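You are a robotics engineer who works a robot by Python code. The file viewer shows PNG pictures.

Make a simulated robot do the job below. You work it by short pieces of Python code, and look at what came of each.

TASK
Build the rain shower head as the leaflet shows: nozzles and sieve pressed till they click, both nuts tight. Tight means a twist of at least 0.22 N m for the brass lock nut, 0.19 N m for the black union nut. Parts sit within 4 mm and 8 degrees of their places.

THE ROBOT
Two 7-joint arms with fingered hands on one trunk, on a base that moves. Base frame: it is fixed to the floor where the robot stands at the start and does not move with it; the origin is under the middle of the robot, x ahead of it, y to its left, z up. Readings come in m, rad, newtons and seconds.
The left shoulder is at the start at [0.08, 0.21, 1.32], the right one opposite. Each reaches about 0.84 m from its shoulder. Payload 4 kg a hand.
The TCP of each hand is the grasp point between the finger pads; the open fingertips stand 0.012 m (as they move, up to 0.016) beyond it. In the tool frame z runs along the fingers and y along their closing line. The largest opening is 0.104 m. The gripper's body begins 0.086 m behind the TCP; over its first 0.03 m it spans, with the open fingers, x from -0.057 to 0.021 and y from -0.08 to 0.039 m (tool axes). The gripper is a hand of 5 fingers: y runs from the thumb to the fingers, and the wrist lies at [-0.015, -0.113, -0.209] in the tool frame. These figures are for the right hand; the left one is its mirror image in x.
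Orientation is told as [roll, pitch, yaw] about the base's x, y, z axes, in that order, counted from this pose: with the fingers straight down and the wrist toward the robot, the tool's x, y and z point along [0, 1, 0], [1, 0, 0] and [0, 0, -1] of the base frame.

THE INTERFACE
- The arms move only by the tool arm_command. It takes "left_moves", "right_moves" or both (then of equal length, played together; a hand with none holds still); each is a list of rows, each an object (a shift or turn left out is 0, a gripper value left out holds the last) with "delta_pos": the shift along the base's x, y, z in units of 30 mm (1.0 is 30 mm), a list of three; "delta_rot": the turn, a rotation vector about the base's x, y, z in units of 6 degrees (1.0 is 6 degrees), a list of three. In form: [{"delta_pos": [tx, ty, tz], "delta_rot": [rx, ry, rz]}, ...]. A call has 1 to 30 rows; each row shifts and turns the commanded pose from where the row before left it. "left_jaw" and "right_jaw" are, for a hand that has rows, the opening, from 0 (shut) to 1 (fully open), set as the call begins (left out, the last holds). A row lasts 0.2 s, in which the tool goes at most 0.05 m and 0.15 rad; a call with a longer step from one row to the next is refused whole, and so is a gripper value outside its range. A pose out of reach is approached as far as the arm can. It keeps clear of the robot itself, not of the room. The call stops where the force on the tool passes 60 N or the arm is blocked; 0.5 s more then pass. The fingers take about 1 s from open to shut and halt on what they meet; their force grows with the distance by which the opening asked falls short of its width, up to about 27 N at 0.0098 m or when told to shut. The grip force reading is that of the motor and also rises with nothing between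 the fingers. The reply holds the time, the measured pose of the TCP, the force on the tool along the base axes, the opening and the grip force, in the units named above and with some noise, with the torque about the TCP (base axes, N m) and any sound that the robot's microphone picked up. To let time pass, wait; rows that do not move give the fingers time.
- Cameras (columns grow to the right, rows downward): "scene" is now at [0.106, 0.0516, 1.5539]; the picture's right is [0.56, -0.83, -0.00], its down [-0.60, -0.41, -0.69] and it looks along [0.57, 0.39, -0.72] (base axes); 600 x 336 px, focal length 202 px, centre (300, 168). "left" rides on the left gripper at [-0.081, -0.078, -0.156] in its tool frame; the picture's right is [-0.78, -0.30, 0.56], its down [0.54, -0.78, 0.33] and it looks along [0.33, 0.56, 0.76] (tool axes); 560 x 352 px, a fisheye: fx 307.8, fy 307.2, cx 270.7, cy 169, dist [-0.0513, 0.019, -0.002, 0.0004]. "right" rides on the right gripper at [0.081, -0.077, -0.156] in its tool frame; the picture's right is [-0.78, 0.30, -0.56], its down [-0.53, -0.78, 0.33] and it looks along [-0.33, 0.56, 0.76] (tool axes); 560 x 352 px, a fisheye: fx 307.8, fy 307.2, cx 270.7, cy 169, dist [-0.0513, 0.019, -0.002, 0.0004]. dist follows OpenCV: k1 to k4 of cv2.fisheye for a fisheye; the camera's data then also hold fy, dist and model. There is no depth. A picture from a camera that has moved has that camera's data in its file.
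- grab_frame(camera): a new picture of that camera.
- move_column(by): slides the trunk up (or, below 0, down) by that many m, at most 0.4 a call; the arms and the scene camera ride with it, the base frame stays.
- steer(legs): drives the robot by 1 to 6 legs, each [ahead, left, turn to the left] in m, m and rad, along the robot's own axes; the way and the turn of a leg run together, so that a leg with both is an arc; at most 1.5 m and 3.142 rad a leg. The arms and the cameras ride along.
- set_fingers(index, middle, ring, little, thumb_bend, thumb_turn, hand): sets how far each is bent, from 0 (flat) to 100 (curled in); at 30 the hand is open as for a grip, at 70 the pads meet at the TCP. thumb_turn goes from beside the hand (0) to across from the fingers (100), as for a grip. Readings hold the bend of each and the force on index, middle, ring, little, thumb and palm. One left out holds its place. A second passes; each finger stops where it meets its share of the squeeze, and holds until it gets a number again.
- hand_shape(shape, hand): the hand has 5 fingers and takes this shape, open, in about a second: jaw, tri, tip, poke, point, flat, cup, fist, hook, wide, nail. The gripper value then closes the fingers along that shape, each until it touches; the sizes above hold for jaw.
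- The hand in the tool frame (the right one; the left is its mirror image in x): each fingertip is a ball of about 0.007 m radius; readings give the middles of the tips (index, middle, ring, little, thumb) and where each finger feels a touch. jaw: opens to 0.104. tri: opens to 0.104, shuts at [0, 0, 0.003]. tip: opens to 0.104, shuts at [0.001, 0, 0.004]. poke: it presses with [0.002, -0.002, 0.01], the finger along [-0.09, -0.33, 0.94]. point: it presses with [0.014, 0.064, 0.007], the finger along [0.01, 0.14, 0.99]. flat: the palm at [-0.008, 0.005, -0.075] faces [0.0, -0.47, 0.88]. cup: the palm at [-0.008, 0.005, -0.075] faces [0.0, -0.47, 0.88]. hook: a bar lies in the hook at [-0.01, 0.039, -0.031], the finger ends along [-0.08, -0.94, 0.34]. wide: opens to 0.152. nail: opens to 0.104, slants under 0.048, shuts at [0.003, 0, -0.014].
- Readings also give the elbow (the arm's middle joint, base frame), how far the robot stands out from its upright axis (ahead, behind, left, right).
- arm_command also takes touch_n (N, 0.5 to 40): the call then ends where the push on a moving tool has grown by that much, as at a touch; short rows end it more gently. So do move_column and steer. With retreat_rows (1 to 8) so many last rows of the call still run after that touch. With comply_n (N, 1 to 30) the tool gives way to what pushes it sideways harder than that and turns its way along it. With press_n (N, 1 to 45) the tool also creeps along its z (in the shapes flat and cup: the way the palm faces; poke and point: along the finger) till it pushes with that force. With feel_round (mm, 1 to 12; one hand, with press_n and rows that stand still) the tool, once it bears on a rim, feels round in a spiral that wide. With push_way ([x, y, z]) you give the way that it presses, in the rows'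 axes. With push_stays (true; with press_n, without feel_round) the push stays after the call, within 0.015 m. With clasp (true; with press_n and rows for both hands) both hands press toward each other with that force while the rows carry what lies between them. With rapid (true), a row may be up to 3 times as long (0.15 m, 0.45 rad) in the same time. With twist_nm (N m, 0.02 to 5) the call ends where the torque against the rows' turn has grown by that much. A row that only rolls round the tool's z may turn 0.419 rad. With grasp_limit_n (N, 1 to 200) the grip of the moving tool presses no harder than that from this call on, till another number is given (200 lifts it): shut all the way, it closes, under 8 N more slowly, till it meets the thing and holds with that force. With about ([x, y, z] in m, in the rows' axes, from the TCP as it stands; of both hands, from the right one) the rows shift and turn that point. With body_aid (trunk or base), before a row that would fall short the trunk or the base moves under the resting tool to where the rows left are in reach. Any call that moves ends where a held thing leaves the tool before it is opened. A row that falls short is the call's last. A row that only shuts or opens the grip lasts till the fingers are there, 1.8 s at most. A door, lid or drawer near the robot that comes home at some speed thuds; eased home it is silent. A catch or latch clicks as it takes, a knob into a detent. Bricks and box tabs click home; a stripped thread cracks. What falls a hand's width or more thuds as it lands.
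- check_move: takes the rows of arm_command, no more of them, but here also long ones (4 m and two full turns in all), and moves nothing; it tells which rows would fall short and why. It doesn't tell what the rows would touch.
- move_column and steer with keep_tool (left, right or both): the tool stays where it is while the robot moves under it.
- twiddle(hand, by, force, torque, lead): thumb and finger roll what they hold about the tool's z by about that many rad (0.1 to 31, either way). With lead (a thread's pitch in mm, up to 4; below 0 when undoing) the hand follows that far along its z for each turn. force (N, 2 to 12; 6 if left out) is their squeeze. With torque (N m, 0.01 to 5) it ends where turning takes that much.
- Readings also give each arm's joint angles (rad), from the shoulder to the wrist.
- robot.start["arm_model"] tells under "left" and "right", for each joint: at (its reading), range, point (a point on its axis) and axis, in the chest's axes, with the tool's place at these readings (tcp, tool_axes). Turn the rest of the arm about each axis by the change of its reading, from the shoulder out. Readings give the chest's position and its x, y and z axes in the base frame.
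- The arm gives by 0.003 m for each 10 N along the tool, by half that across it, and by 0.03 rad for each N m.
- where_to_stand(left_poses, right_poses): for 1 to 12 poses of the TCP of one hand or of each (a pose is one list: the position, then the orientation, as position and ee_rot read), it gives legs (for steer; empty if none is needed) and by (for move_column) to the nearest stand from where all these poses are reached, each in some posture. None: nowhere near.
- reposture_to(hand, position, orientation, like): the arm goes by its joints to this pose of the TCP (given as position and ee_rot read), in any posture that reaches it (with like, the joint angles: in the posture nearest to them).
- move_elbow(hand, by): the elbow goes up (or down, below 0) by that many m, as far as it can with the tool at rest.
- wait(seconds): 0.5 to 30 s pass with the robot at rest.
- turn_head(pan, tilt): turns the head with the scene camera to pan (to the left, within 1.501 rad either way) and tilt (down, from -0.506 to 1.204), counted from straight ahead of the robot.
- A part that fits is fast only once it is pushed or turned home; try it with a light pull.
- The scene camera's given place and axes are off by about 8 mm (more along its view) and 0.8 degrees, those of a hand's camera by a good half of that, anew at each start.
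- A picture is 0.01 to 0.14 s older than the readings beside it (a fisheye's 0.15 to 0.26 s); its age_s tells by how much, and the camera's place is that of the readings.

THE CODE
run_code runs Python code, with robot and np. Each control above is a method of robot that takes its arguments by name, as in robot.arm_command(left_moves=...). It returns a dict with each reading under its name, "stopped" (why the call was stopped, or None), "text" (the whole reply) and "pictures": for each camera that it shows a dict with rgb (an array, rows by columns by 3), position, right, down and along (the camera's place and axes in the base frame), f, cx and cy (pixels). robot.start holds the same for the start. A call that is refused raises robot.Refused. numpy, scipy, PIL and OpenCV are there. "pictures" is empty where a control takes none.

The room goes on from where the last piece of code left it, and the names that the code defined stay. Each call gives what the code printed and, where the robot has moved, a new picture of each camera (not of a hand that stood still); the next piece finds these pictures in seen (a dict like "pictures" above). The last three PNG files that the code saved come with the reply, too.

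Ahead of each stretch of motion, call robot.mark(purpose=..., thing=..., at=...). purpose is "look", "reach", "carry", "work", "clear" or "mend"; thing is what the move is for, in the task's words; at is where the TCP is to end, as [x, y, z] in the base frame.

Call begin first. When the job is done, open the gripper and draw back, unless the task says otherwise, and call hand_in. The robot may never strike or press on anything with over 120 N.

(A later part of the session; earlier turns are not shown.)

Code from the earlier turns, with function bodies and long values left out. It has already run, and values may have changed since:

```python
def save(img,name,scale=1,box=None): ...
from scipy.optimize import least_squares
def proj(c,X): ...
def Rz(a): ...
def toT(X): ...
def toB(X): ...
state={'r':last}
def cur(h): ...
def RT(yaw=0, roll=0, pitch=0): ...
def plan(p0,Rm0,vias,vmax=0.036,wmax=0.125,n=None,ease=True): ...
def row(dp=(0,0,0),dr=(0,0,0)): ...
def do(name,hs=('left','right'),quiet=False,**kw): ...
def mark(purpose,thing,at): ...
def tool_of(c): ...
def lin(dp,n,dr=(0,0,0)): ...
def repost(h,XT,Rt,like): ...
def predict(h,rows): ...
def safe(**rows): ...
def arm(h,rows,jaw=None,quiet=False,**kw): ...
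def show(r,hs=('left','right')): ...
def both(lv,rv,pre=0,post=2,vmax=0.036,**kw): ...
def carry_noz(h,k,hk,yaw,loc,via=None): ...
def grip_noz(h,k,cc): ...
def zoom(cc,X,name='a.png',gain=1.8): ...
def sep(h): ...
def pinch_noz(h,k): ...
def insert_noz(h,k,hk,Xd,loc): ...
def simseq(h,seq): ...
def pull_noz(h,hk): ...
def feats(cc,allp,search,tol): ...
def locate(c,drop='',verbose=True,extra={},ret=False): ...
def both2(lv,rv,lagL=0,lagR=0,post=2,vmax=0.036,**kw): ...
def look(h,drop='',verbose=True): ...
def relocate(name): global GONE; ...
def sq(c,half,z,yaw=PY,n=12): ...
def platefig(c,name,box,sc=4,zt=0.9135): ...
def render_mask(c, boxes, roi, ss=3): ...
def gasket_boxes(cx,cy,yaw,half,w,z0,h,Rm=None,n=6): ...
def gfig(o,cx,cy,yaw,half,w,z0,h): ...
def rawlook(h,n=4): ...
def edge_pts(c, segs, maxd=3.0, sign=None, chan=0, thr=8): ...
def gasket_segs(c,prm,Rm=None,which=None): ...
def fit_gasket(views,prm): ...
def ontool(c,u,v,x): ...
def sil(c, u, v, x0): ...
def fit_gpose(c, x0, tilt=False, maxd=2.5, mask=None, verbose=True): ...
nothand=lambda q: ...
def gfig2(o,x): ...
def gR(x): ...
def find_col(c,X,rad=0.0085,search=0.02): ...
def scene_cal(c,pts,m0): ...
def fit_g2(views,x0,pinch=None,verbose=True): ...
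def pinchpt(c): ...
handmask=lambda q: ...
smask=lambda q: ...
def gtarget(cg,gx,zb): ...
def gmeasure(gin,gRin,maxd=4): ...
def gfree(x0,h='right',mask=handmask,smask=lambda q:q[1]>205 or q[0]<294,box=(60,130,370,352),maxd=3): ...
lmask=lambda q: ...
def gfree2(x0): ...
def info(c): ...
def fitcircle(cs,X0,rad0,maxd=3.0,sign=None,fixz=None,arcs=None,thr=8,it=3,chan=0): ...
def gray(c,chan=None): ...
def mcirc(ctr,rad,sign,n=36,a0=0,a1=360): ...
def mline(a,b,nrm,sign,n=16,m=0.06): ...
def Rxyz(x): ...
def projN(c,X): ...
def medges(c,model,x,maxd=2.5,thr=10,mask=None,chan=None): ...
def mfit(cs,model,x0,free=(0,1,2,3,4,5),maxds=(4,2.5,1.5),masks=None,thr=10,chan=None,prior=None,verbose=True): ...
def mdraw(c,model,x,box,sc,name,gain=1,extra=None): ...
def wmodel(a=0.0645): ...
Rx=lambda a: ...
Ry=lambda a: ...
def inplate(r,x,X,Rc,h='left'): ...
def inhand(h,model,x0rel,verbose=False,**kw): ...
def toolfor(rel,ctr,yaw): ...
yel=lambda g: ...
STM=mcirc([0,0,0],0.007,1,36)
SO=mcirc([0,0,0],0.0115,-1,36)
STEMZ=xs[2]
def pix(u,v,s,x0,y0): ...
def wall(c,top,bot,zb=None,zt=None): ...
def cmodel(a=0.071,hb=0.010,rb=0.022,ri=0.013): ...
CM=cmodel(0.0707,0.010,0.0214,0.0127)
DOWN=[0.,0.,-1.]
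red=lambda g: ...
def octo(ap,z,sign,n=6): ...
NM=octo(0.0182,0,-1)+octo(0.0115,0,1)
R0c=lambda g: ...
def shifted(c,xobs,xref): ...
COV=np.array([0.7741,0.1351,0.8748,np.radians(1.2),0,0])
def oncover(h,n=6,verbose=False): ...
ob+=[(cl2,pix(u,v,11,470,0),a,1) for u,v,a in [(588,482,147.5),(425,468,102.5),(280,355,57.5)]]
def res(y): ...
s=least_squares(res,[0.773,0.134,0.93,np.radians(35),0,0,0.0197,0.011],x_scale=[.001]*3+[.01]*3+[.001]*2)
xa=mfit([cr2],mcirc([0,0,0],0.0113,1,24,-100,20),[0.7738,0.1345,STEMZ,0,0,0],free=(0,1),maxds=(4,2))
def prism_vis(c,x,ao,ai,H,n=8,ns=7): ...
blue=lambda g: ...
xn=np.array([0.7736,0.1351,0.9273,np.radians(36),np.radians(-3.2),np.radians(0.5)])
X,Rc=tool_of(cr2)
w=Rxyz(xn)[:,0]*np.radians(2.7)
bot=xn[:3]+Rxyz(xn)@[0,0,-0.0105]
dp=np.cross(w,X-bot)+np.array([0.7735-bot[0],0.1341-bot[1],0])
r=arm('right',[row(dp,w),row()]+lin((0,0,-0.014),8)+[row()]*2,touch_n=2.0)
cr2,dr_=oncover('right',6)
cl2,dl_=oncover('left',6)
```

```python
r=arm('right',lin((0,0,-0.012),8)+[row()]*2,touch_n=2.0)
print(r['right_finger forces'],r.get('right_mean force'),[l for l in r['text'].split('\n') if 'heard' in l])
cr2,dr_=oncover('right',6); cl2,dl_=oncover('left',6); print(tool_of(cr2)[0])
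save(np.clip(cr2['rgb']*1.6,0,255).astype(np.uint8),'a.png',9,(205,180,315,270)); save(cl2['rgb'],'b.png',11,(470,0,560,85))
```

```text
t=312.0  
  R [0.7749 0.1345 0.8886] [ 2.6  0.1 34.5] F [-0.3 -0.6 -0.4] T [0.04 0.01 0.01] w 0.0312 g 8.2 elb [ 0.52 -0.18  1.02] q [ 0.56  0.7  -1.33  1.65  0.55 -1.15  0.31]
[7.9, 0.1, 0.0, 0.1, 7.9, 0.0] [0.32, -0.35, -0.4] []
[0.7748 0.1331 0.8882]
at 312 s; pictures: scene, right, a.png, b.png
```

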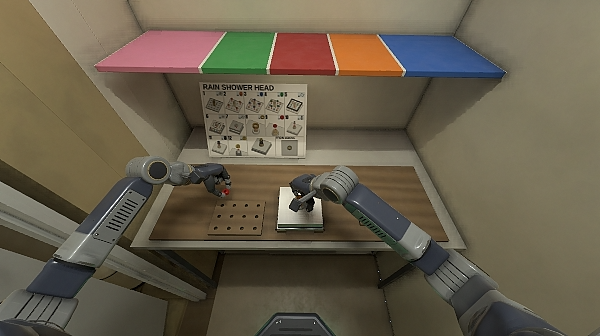

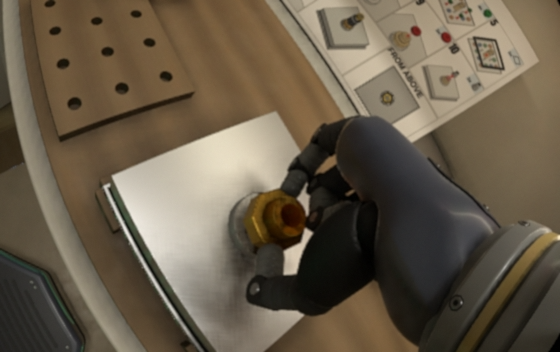

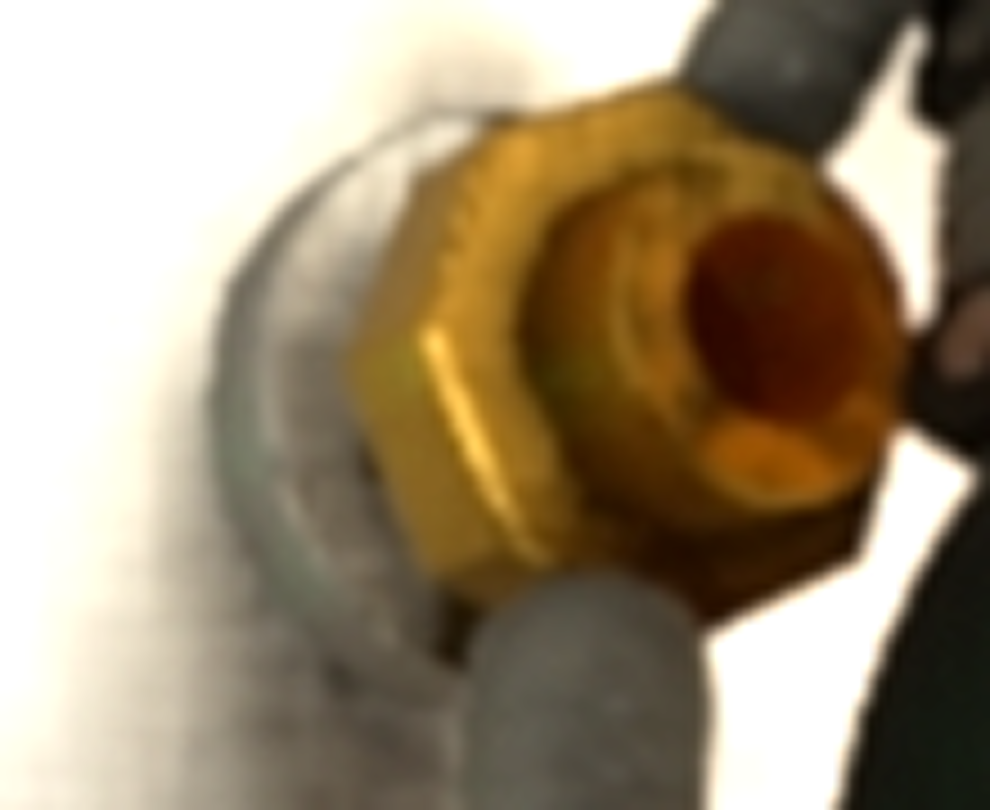

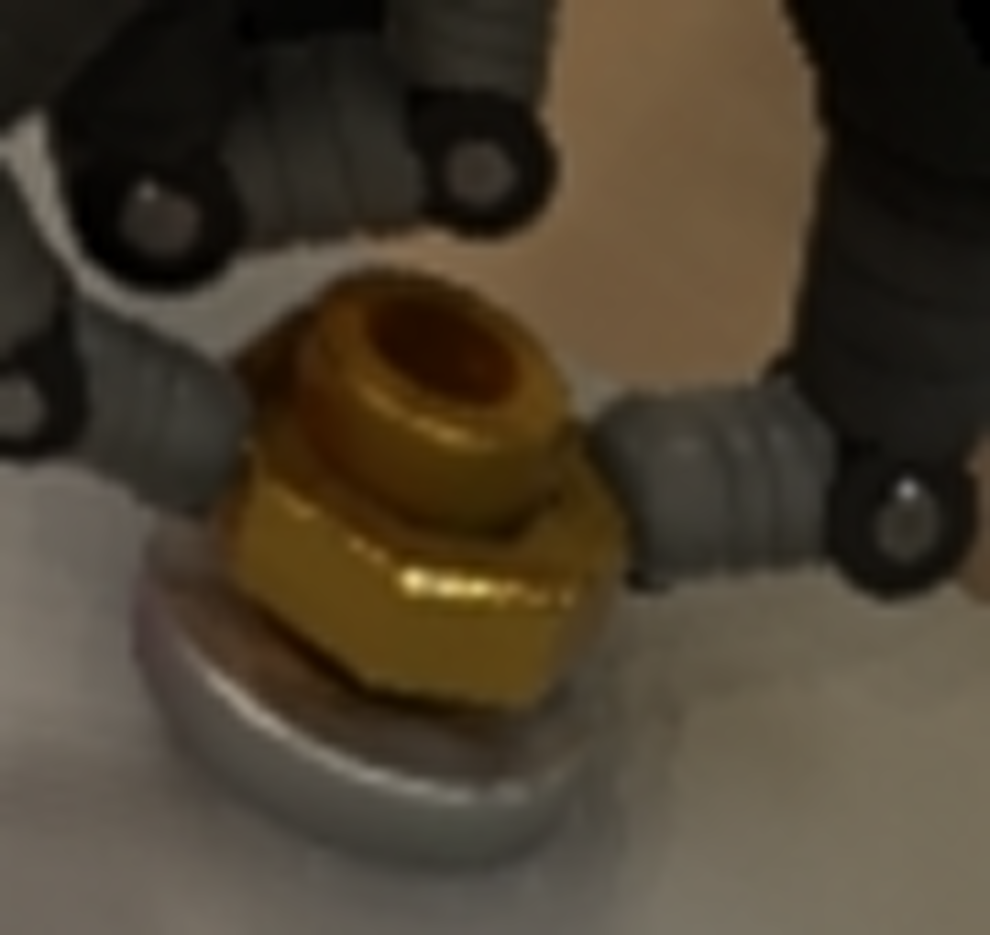

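```python
r=arm('right',lin((0,0,-0.007),7)+[row()]*2,touch_n=2.0)
print(r['right_finger forces'],r.get('right_mean force'),r.get('right_touch'),[l for l in r['text'].split('\n') if 'heard' in l])
cr2,dr_=oncover('right',6); cl2,dl_=oncover('left',6); print(tool_of(cr2)[0])
save(np.clip(cr2['rgb']*1.6,0,255).astype(np.uint8),'a.png',9,(205,180,315,270)); save(cl2['rgb'],'b.png',11,(470,0,560,85))
```

```text
t=313.5 STOP: stopped in row 5 (right hand): the force on the tool changed by as much as was asked; the commanded pose now lies on the row's line, as far along as the tool got 
  R [0.7763 0.1327 0.8866] [ 2.5  0.  34.5] F [1.4 0.6 0.3] T [ 0.01 -0.02 -0.01] w 0.0311 g 8.1 elb [ 0.52 -0.18  1.02] q [ 0.56  0.7  -1.33  1.64  0.55 -1.15  0.3 ]
[8.6, 0.0, 0.0, 0.0, 7.6, 0.0] None [[0.0, 0.0187, -0.0117], None, None, None, [-0.0002, -0.018, -0.0122]] []
[0.7754 0.1329 0.8859]
at 313 s; pictures: scene, a.png, b.png
```

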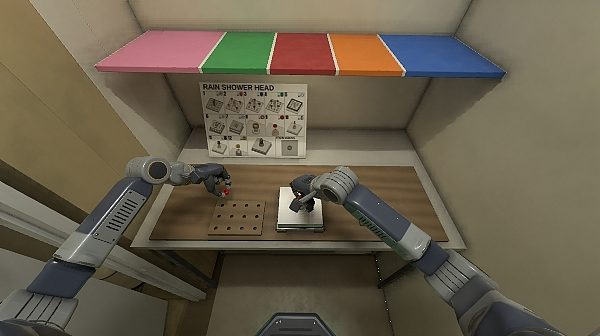

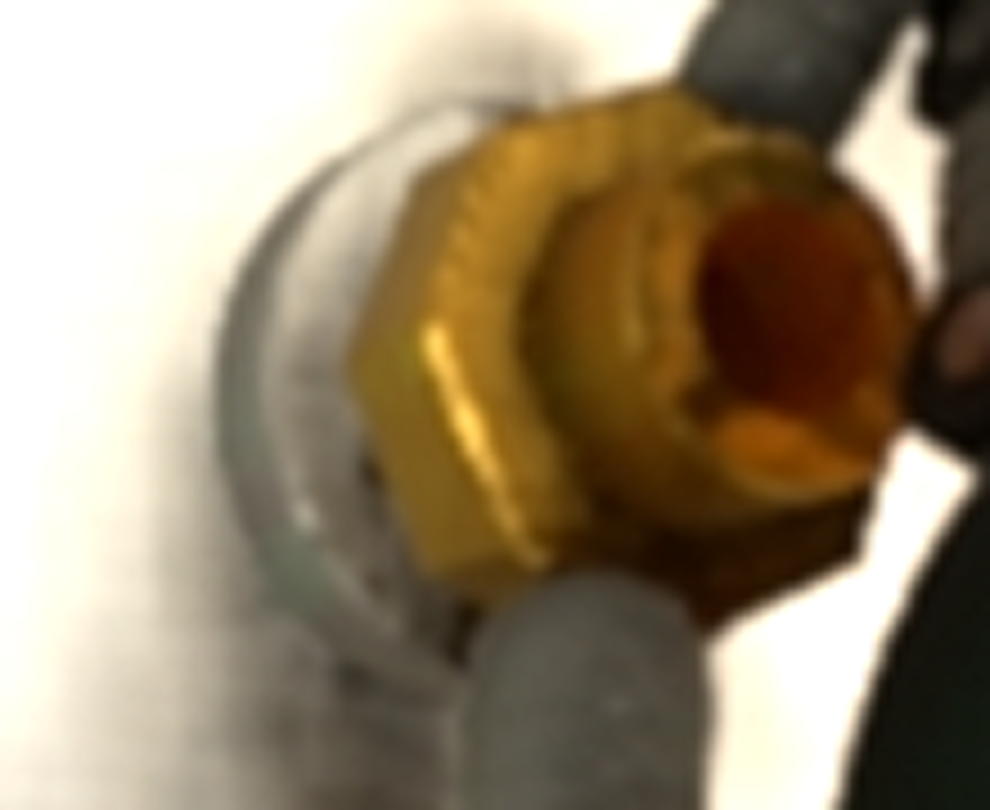

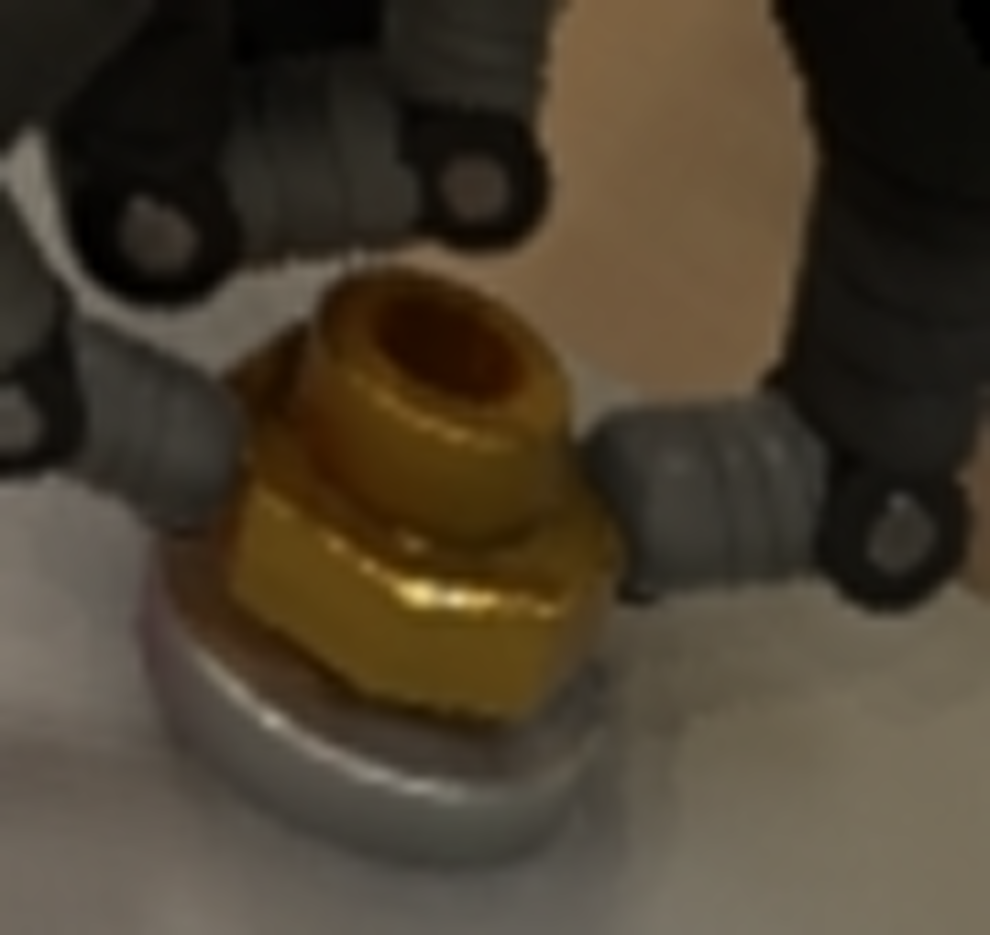

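```python
STEM=np.array([0.7738,0.1342])
def turnrows(h,X,deg,n,axis=STEM,dz=0.0):
    rows=[]; P=np.array(X,float); a=np.radians(deg)/n
    for i in range(n):
        Q=np.array([*axis,P[2]])+Rz(a)@(P-np.array([*axis,P[2]])); Q[2]+=dz/n
        rows.append(row(Q-P,(0,0,a))); P=Q
    return rows
def heard(r): return [l for l in r['text'].split('\n') if 'heard' in l]
mark('work','brass lock nut',np.array([STEM[0],STEM[1],0.885]))
X=tool_of(cr2)[0]
r=arm('right',[row(),row()]+turnrows('right',X,-56,7)+[row()],press_n=2.5,push_way=DOWN,twist_nm=0.12)
print(r['right_finger forces'],r.get('right_touch'),heard(r))
cr2,dr_=oncover('right',6,True); cl2,dl_=oncover('left',6,True); print(tool_of(cr2)[0])
save(np.clip(cr2['rgb']*1.6,0,255).astype(np.uint8),'a.png',9,(205,180,315,270)); save(cl2['rgb'],'b.png',11,(470,0,560,85))
```

```text
t=315.8  
  R [0.7741 0.1332 0.8864] [  2.3   0.2 -21.7] F [0.8 0.1 2.2] T [0.03 0.03 0.04] w 0.0311 g 8.4 elb [ 0.53 -0.1   1.  ] q [ 0.12  0.61 -1.1   1.58 -0.08 -1.67  1.34]
[8.1, 0.1, 0.0, 0.0, 7.3, 0.0] [[-0.0002, 0.0175, -0.0109], None, None, None, [0.0001, -0.0189, -0.0132]] []
mfit n 95 med 0.14 [0.7743 0.1361 0.8758] [-0.19  0.    0.  ]
mfit n 98 med 0.14 [0.771  0.1358 0.8771] [1.05 0.   0.  ]
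[0.774  0.1322 0.8854]
at 316 s; pictures: scene, right, a.png, b.png
```

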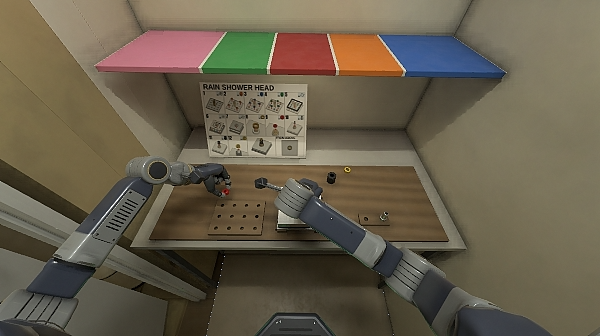

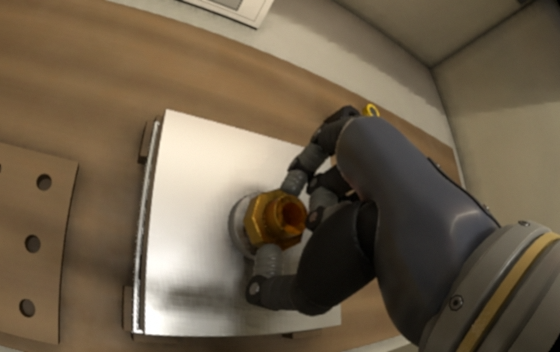

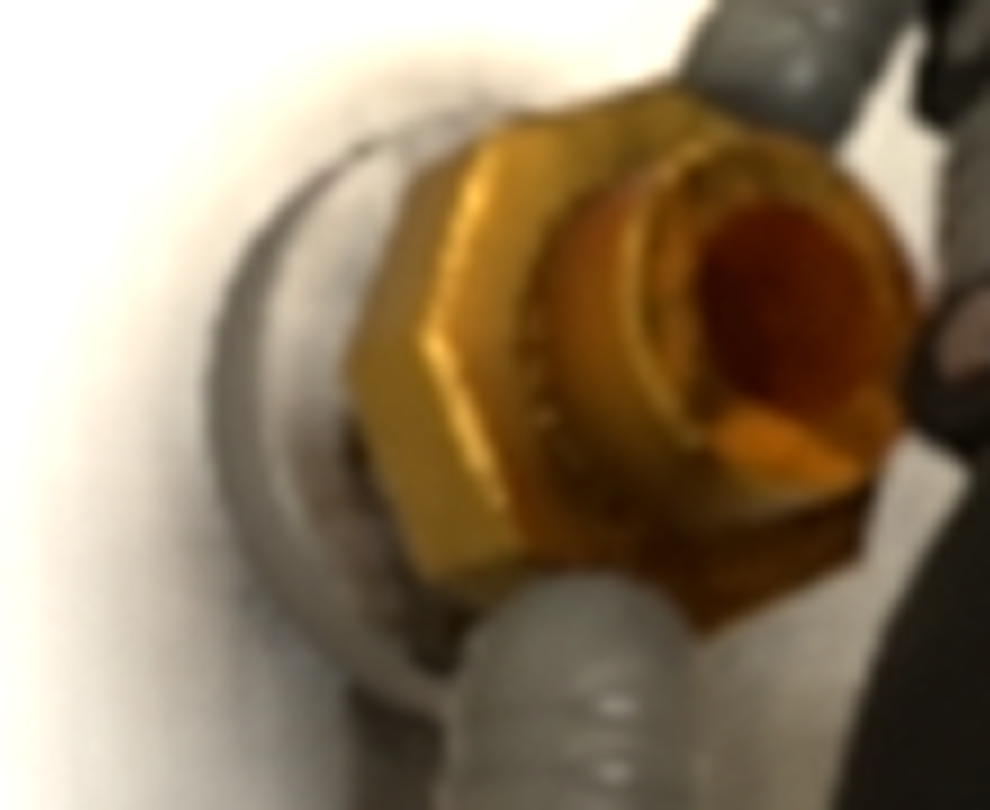

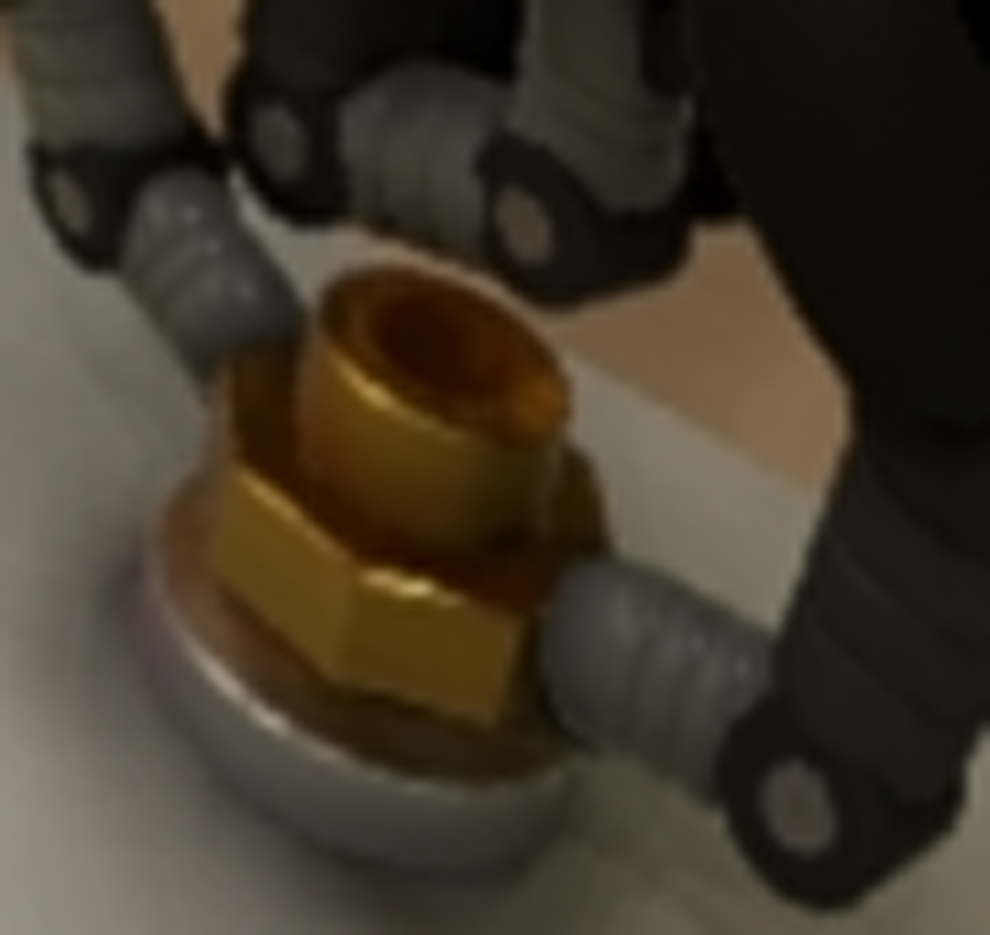

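```python
p,Rm=cur('right'); off=tool_of(cr2)[0]-p
RN=RT(30)
tg=np.array([STEM[0],STEM[1],0.8995])-RN@np.array([0.0005,0,0])
print(off)
rows=[row((0,0,0.002)),row((0,0,0.005))]
p2=p+[0,0,0.007]
rows+=plan(p2,Rm,[(tg-np.array([0,0,-0.0005]),RN)],wmax=0.15)+[row()]*2
r=arm('right',rows,jaw=0.46)
r=do('hand_shape',hs=['right'],shape='tip',hand='right')
print(r['right_finger forces'],r['right_fingertips'])
cr2,dr_=oncover('right',6,True); cl2,dl_=oncover('left',6,True); print(tool_of(cr2)[0])
save(np.clip(cr2['rgb']*1.4,0,255).astype(np.uint8),'a.png',9,(205,180,315,290)); save(cl2['rgb'],'b.png',11,(470,0,560,85))
```

```text
[-0.0001 -0.001  -0.001 ]
t=318.4  
  R [0.7747 0.1326 0.8991] [ 0.1  0.2 30.1] F [ 0.3 -0.6 -0.4] T [-0.01  0.   -0.03] w 0.0477 g 0.0 elb [ 0.52 -0.17  1.01] q [ 0.5   0.66 -1.26  1.69  0.42 -1.25  0.39]
t=319.3  
  R [0.7747 0.1326 0.899 ] [ 0.1  0.2 30. ] F [ 0.  -0.9 -0.1] T [ 0.01 -0.03 -0.06] w 0.0927 g 0.1 elb [ 0.52 -0.17  1.01] q [ 0.5   0.66 -1.26  1.69  0.42 -1.25  0.39]
[0.0, 0.0, 0.0, 0.1, 0.0, 0.0] [[0.0008, 0.0587, 0.0015], [-0.0091, -0.0026, -0.0468], [-0.0256, -0.0073, -0.0555], [-0.0375, -0.0082, -0.0625], [0.0013, -0.0587, 0.0011]]
mfit n 83 med 0.10 [0.7748 0.1354 0.8749] [1.25 0.   0.  ]
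mfit n 91 med 0.17 [0.7712 0.1351 0.8766] [1.07 0.   0.  ]
[0.774  0.1322 0.8989]
at 320 s; pictures: scene, right, a.png, b.png
```

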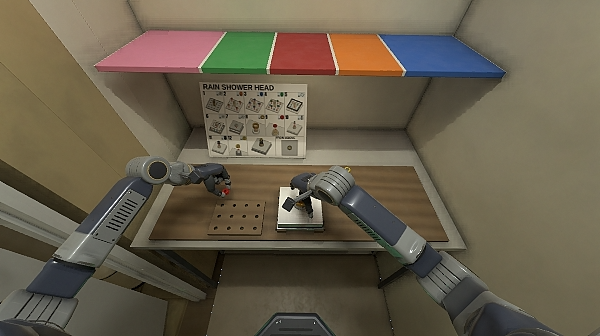

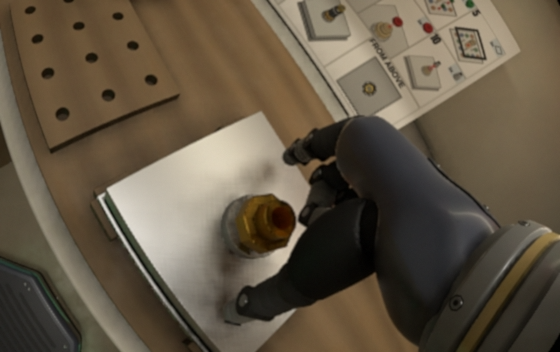

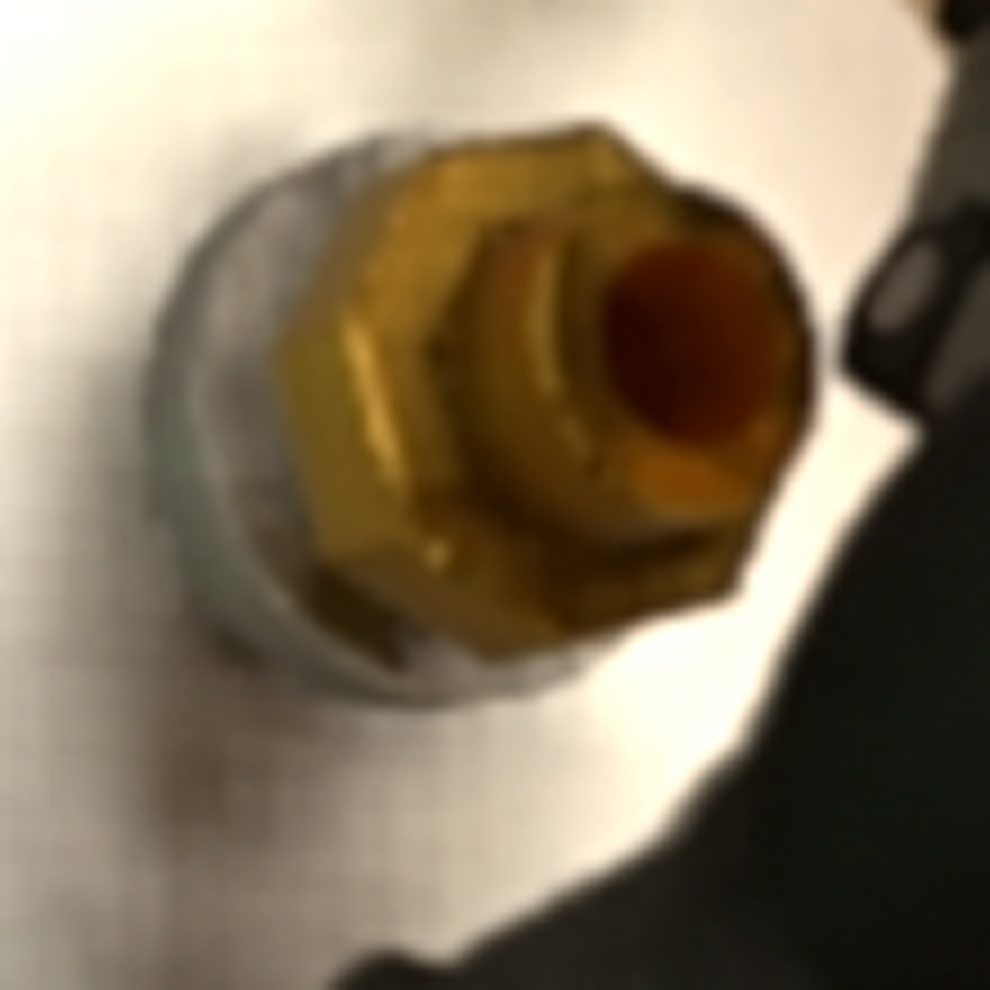

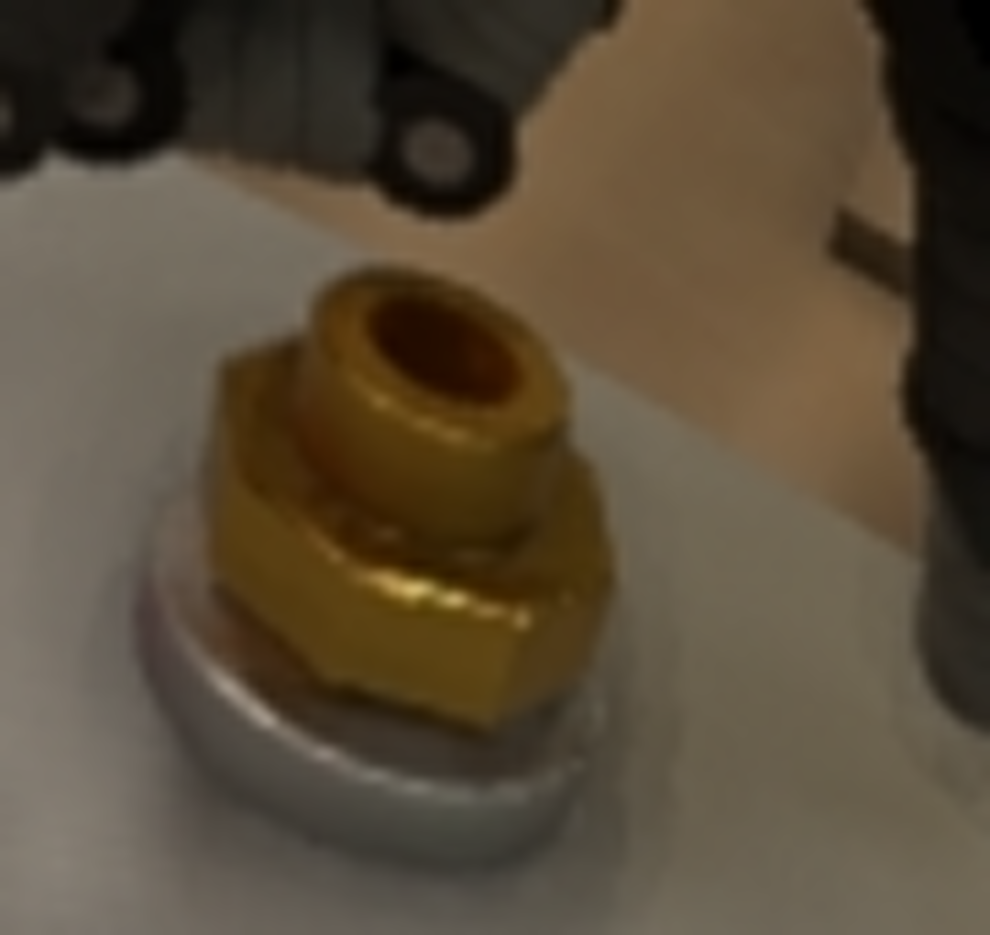

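```python
def nutfit(cs,x0,free=(0,1,2,3),ao=0.0176,ai=0.0121,H=0.0105):
    best=None
    for dy in (0,11,22,33):
        x=np.array(x0,float); x[3]+=np.radians(dy)
        for md in (3,2):
            mo={i:[e for e in prism_vis(c,x,ao,ai,H) if np.hypot(*e[0][:2])>0.015 and (e[0][2]<-0.001 or np.linalg.norm(np.ravel(proj(c,toB(x[:3]+Rxyz(x)@e[0])))-np.ravel(proj(c,toB(np.array([*STEM,0.909])))))>0.0135*c['f']/np.linalg.norm(toT(np.array(c['position']))-x[:3]))] for i,c in enumerate(cs)}
            x=mfit(cs,mo,x,free=free,maxds=(md,),chan=blue,thr=8,verbose=False)
        Rm=Rxyz(x); rs=np.array([(np.ravel(proj(c,toB(x[:3]+Rm@P_)))-q)@n for c,P_,q,n in state['obs']])
        sc=(np.abs(rs)<0.4).sum()
        if best is None or sc>best[0]: best=(sc,x,len(rs))
    print('nut',best[0],'/',best[2],np.round(best[1][:3],4),np.round(np.degrees(best[1][3:]),1)); return best[1]
xn=nutfit([cr2,cl2],[*STEM,0.900,np.radians(-22),0,0])
xa=mfit([cr2],mcirc([0,0,0],0.007,1,24),[*STEM,STEMZ,0,0,0],free=(0,1),maxds=(4,2),chan=lambda g:g[...,1],thr=4)
mdraw(cr2,octo(0.0176,0,0)+octo(0.0176,-0.0105,0),xn,(205,180,315,290),9,'a.png',gain=1.4,extra=[(STM+SO,xa,(255,0,0))])
mdraw(cl2,octo(0.0176,0,0)+octo(0.0176,-0.0105,0),xn,(470,0,560,85),11,'b.png',gain=1.3,extra=[(STM+SO,xa,(255,0,0))])
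```

```text
nut 40 / 68 [0.7741 0.1344 0.9004] [-21.7   0.    0. ]
mfit n 19 med 0.14 [0.7739 0.1341 0.9131] [0. 0. 0.]
at 320 s; pictures: a.png, b.png
```

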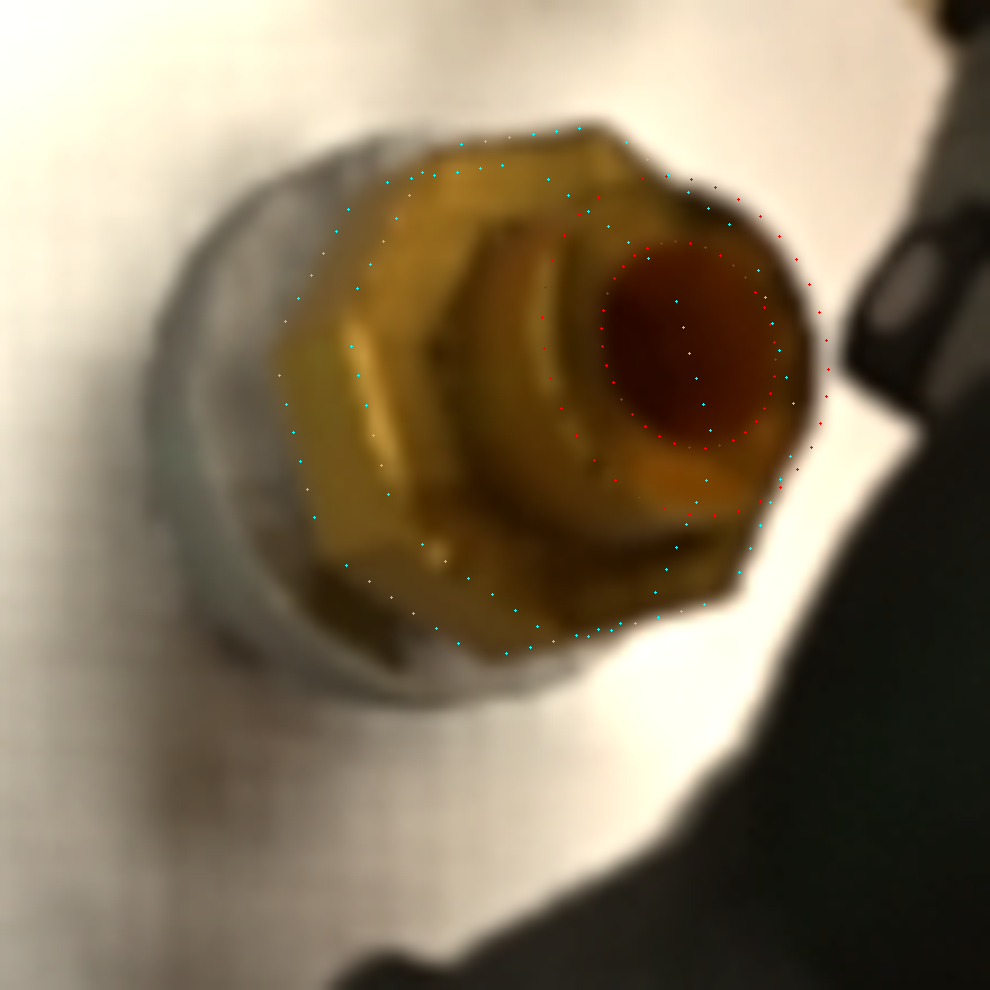

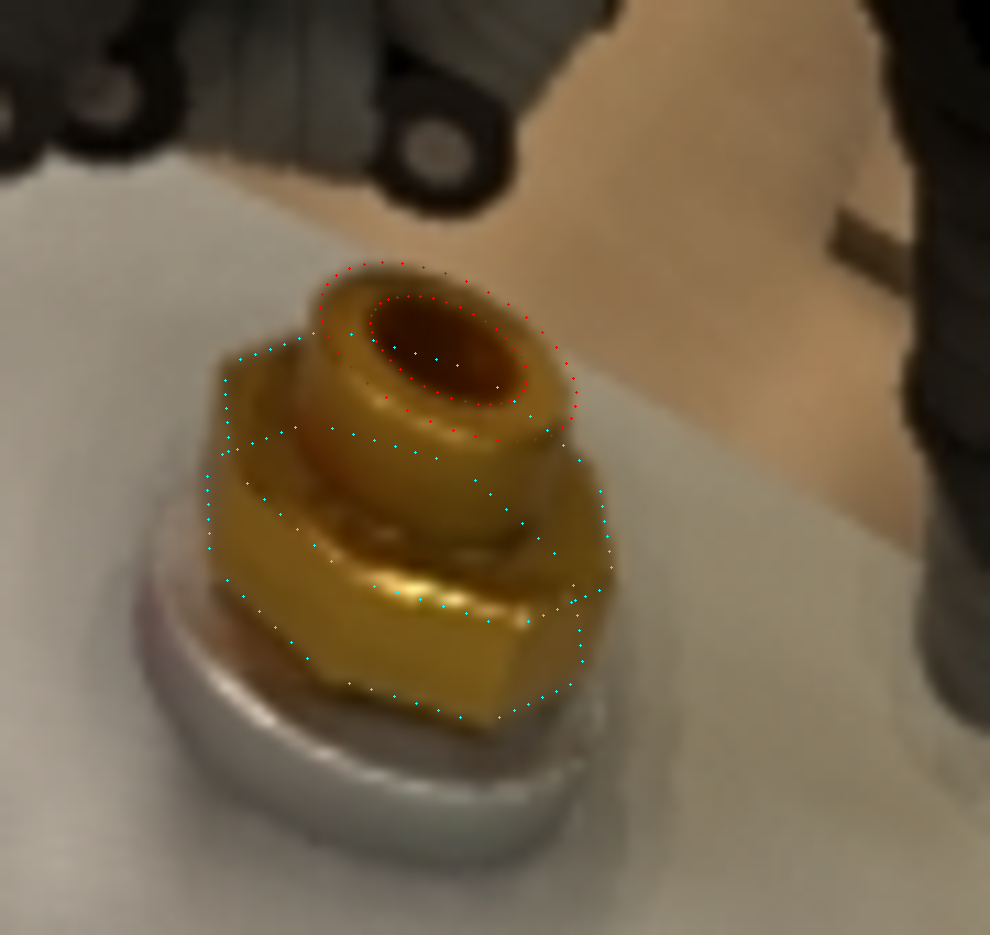

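```python
STEM=np.array([0.7739,0.1342])
r=arm('right',[row((0.0003,0.0012,0.0008)),row(),row()],jaw=0.42,grasp_limit_n=200)
r=do('twiddle',hs=['right'],hand='right',by=6.28,force=6,torque=0.15,lead=2.0)
print(r['text'])
cr2,dr_=oncover('right',6,True); cl2,dl_=oncover('left',6,True); print(tool_of(cr2)[0])
xn=nutfit([cr2,cl2],xn-[0,0,0.0015,0,0,0])
mdraw(cr2,octo(0.0176,0,0)+octo(0.0176,-0.0105,0),xn,(205,170,325,300),8,'a.png',gain=1.4)
mdraw(cl2,octo(0.0176,0,0)+octo(0.0176,-0.0105,0),xn,(470,0,560,85),11,'b.png',gain=1.3)
```

```text
t=320.6  
  R [0.7742 0.1337 0.8993] [ 0.1  0.2 30. ] F [ 0.2 -0.2  0.7] T [0.   0.01 0.01] w 0.0435 g 0.1 elb [ 0.51 -0.17  1.01] q [ 0.49  0.66 -1.26  1.69  0.42 -1.26  0.39]
t=343.5  ['fingers rolled: 6.318', 'strokes: 10']
  R [0.7735 0.1341 0.8977] [ 0.1  0.2 30. ] F [-1.1 -0.2 -1.1] T [-0.02  0.04  0.  ] w 0.0341 g 0.1 elb [ 0.52 -0.17  1.01] q [ 0.49  0.66 -1.26  1.69  0.42 -1.25  0.39]
clock: 343.5
left_position: [0.5815, 0.6758, 0.9059]
left_ee_rot: [-0.271, -0.003, 0.06]
left_wrist_force: [-0.3, 0.2, -0.1]
left_mean force: [-0.02, 0.07, 0.05]
left_torque: [0.05, -0.01, 0.0]
left_grip_width: 0.0168
left_gripper_force: 6.3
left_shape: tip
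left_bend: [64.0, 100.0, 100.0, 100.0, 61.0, 100.0]
left_finger forces: [5.7, 0.0, 0.0, 0.0, 5.7, 0.0]
left_fingertips: [[-0.0008, 0.0131, 0.0049], [0.0076, -0.0025, -0.0585], [0.0262, -0.0048, -0.066], [0.0369, -0.0047, -0.0716], [-0.0015, -0.0195, 0.0026]]
left_touch: [[-0.0015, 0.0092, 0.0039], -, -, -, [-0.0004, -0.0131, 0.0029]]
left_joint angles: [1.182, 0.876, -1.377, 1.525, 1.192, -1.072, -0.099]
left_elbow: [0.1694, 0.6991, 1.0562]
right_position: [0.6542, 0.4339, 0.8977]
right_ee_rot: [0.002, 0.004, 0.938]
right_wrist_force: [-0.9, -0.6, -1.1]
right_mean force: [0.34, 0.39, 0.15]
right_torque: [-0.03, 0.03, 0.0]
right_grip_width: 0.0341
right_gripper_force: 0.1
right_shape: tip
right_bend: [56.0, 96.0, 97.0, 99.0, 61.0, 100.0]
right_finger forces: [0.1, 0.0, 0.1, 0.0, 0.0, 0.0]
right_fingertips: [[0.0094, 0.0252, 0.0044], [-0.008, -0.0034, -0.0511], [-0.0258, -0.0068, -0.0589], [-0.0364, -0.007, -0.0653], [-0.0089, -0.0258, 0.0043]]
right_joint angles: [0.489, 0.66, -1.264, 1.688, 0.415, -1.251, 0.389]
right_elbow: [0.5405, 0.0538, 1.0089]
trunk travel left (down, up): [-0.626, 0.214]
robot x, y, heading: [0.2061, 0.249, 0.421]
stands out: [0.574, 0.27, 0.5, 0.382]
chest position: [0.2075, 0.2482, 1.2493]
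chest axes: [[0.9153, 0.4029, -0.0024], [-0.4029, 0.9153, -0.0008], [0.0019, 0.0017, 1.0]]
head pan, tilt: [-0.002, 0.85]
fingers rolled: 6.318
strokes: 10
mfit n 81 med 0.13 [0.7737 0.1352 0.8752] [1.25 0.   0.  ]
mfit n 91 med 0.12 [0.7711 0.1352 0.8766] [1.08 0.   0.  ]
[0.7739 0.1339 0.8973]
nut 41 / 69 [0.7737 0.1342 0.8985] [-1.7  0.   0. ]
at 344 s; pictures: scene, right, a.png, b.png
```

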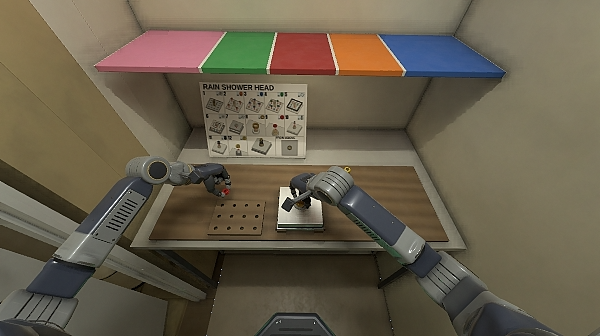

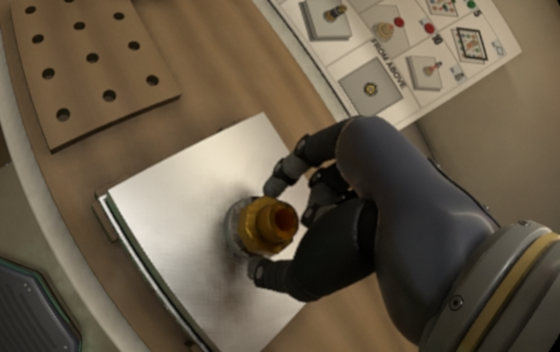

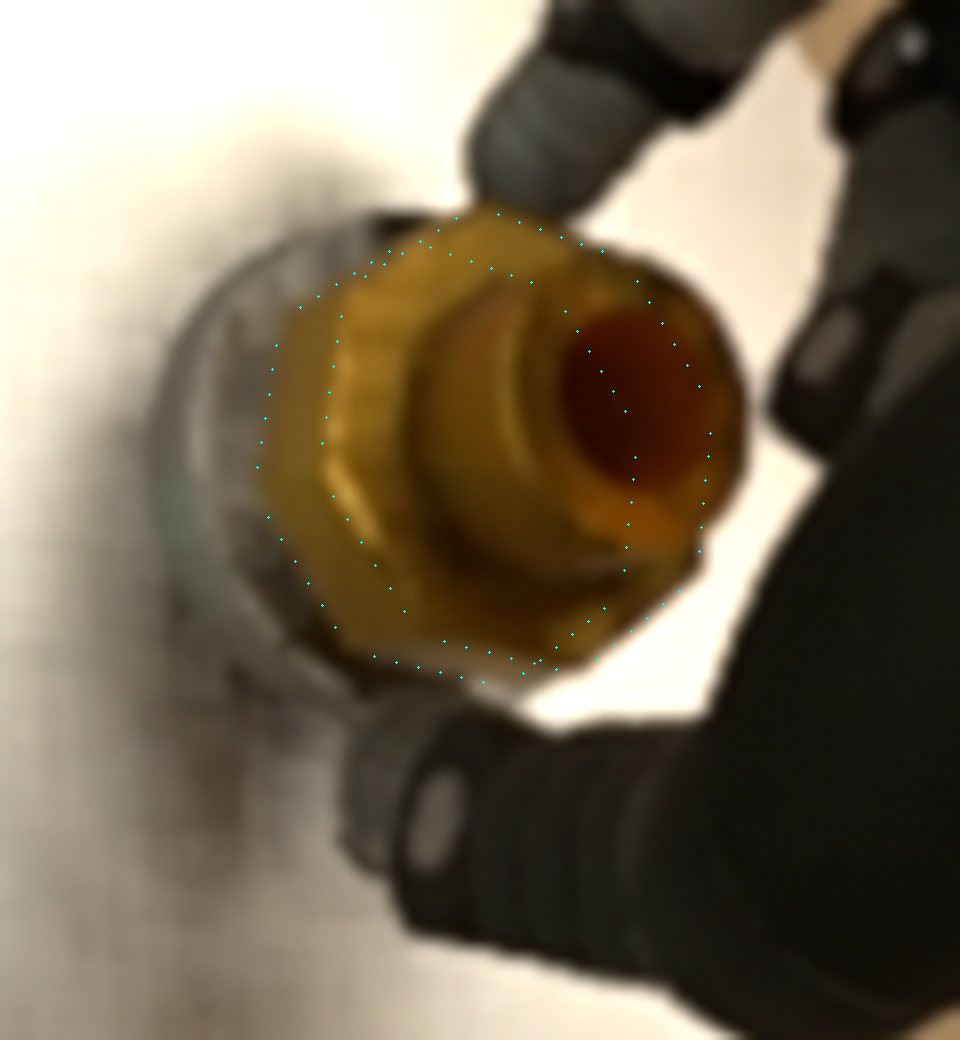

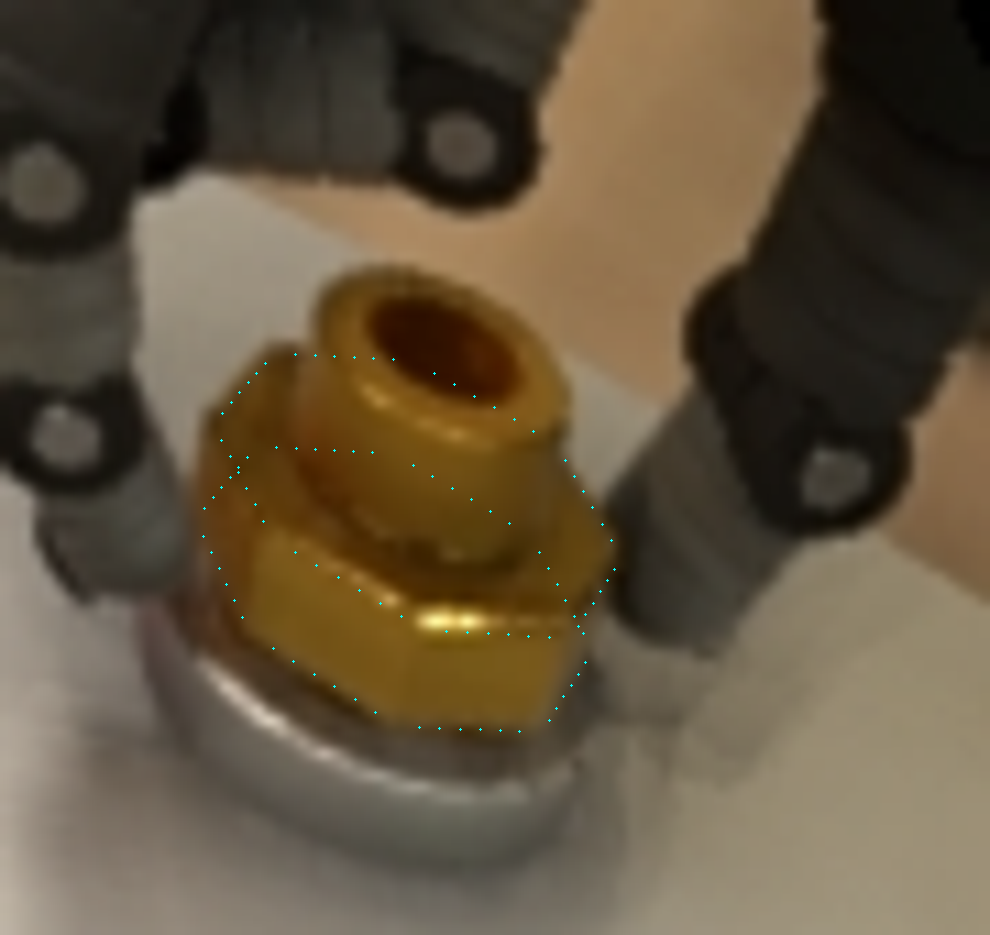

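```python
r=do('twiddle',hs=['right'],hand='right',by=14.0,force=7,torque=0.30,lead=1.6)
print('\n'.join(l for l in r['text'].split('\n') if not l.startswith('left') and ('right' not in l or any(k in l for k in ['force','torque','tips','touch']))))
cr2,dr_=oncover('right',6,True); cl2,dl_=oncover('left',6,True); print(tool_of(cr2)[0])
xn=nutfit([cr2,cl2],xn-[0,0,0.002,0,0,0])
mdraw(cr2,octo(0.0176,0,0)+octo(0.0176,-0.0105,0),xn,(205,170,325,300),8,'a.png',gain=1.4)
mdraw(cl2,octo(0.0176,0,0)+octo(0.0176,-0.0105,0),xn,(470,0,560,85),11,'b.png',gain=1.3)
```

```text
t=422.1  ['fingers rolled: 13.579', 'strokes: 23']
  R [0.779  0.1309 0.8967] [-0.2  0.1 40.5] F [0.4 0.4 0.5] T [-0.02 -0.05 -0.01] w 0.0435 g 0.0 elb [ 0.48 -0.1   0.97] q [ 0.22  0.44 -0.71  1.64  0.39 -1.33 -0.14]
clock: 422.1
right_wrist_force: [0.2, 0.5, 0.5]
right_mean force: [0.83, -1.02, -0.11]
right_torque: [0.0, -0.05, -0.01]
right_gripper_force: 0.0
right_finger forces: [0.0, 0.1, 0.0, 0.0, 0.1, 0.1]
right_fingertips: [[-0.0003, 0.0284, 0.0033], [-0.0086, -0.0041, -0.048], [-0.0254, -0.0069, -0.0564], [-0.0353, -0.0086, -0.0617], [-0.0001, -0.03, 0.0032]]
trunk travel left (down, up): [-0.626, 0.214]
robot x, y, heading: [0.2061, 0.249, 0.421]
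stands out: [0.574, 0.27, 0.5, 0.31]
chest position: [0.2074, 0.2483, 1.2496]
chest axes: [[0.9153, 0.4029, -0.0024], [-0.4029, 0.9153, -0.0009], [0.0018, 0.0018, 1.0]]
head pan, tilt: [-0.002, 0.85]
fingers rolled: 13.579
strokes: 23
mfit n 89 med 0.12 [0.7744 0.135  0.8748] [0.33 0.   0.  ]
mfit n 93 med 0.18 [0.7714 0.1359 0.8778] [0.42 0.   0.  ]
[0.7787 0.1311 0.8967]
nut 37 / 64 [0.7733 0.1348 0.8963] [23.5  0.   0. ]
at 422 s; pictures: scene, right, a.png, b.png
```

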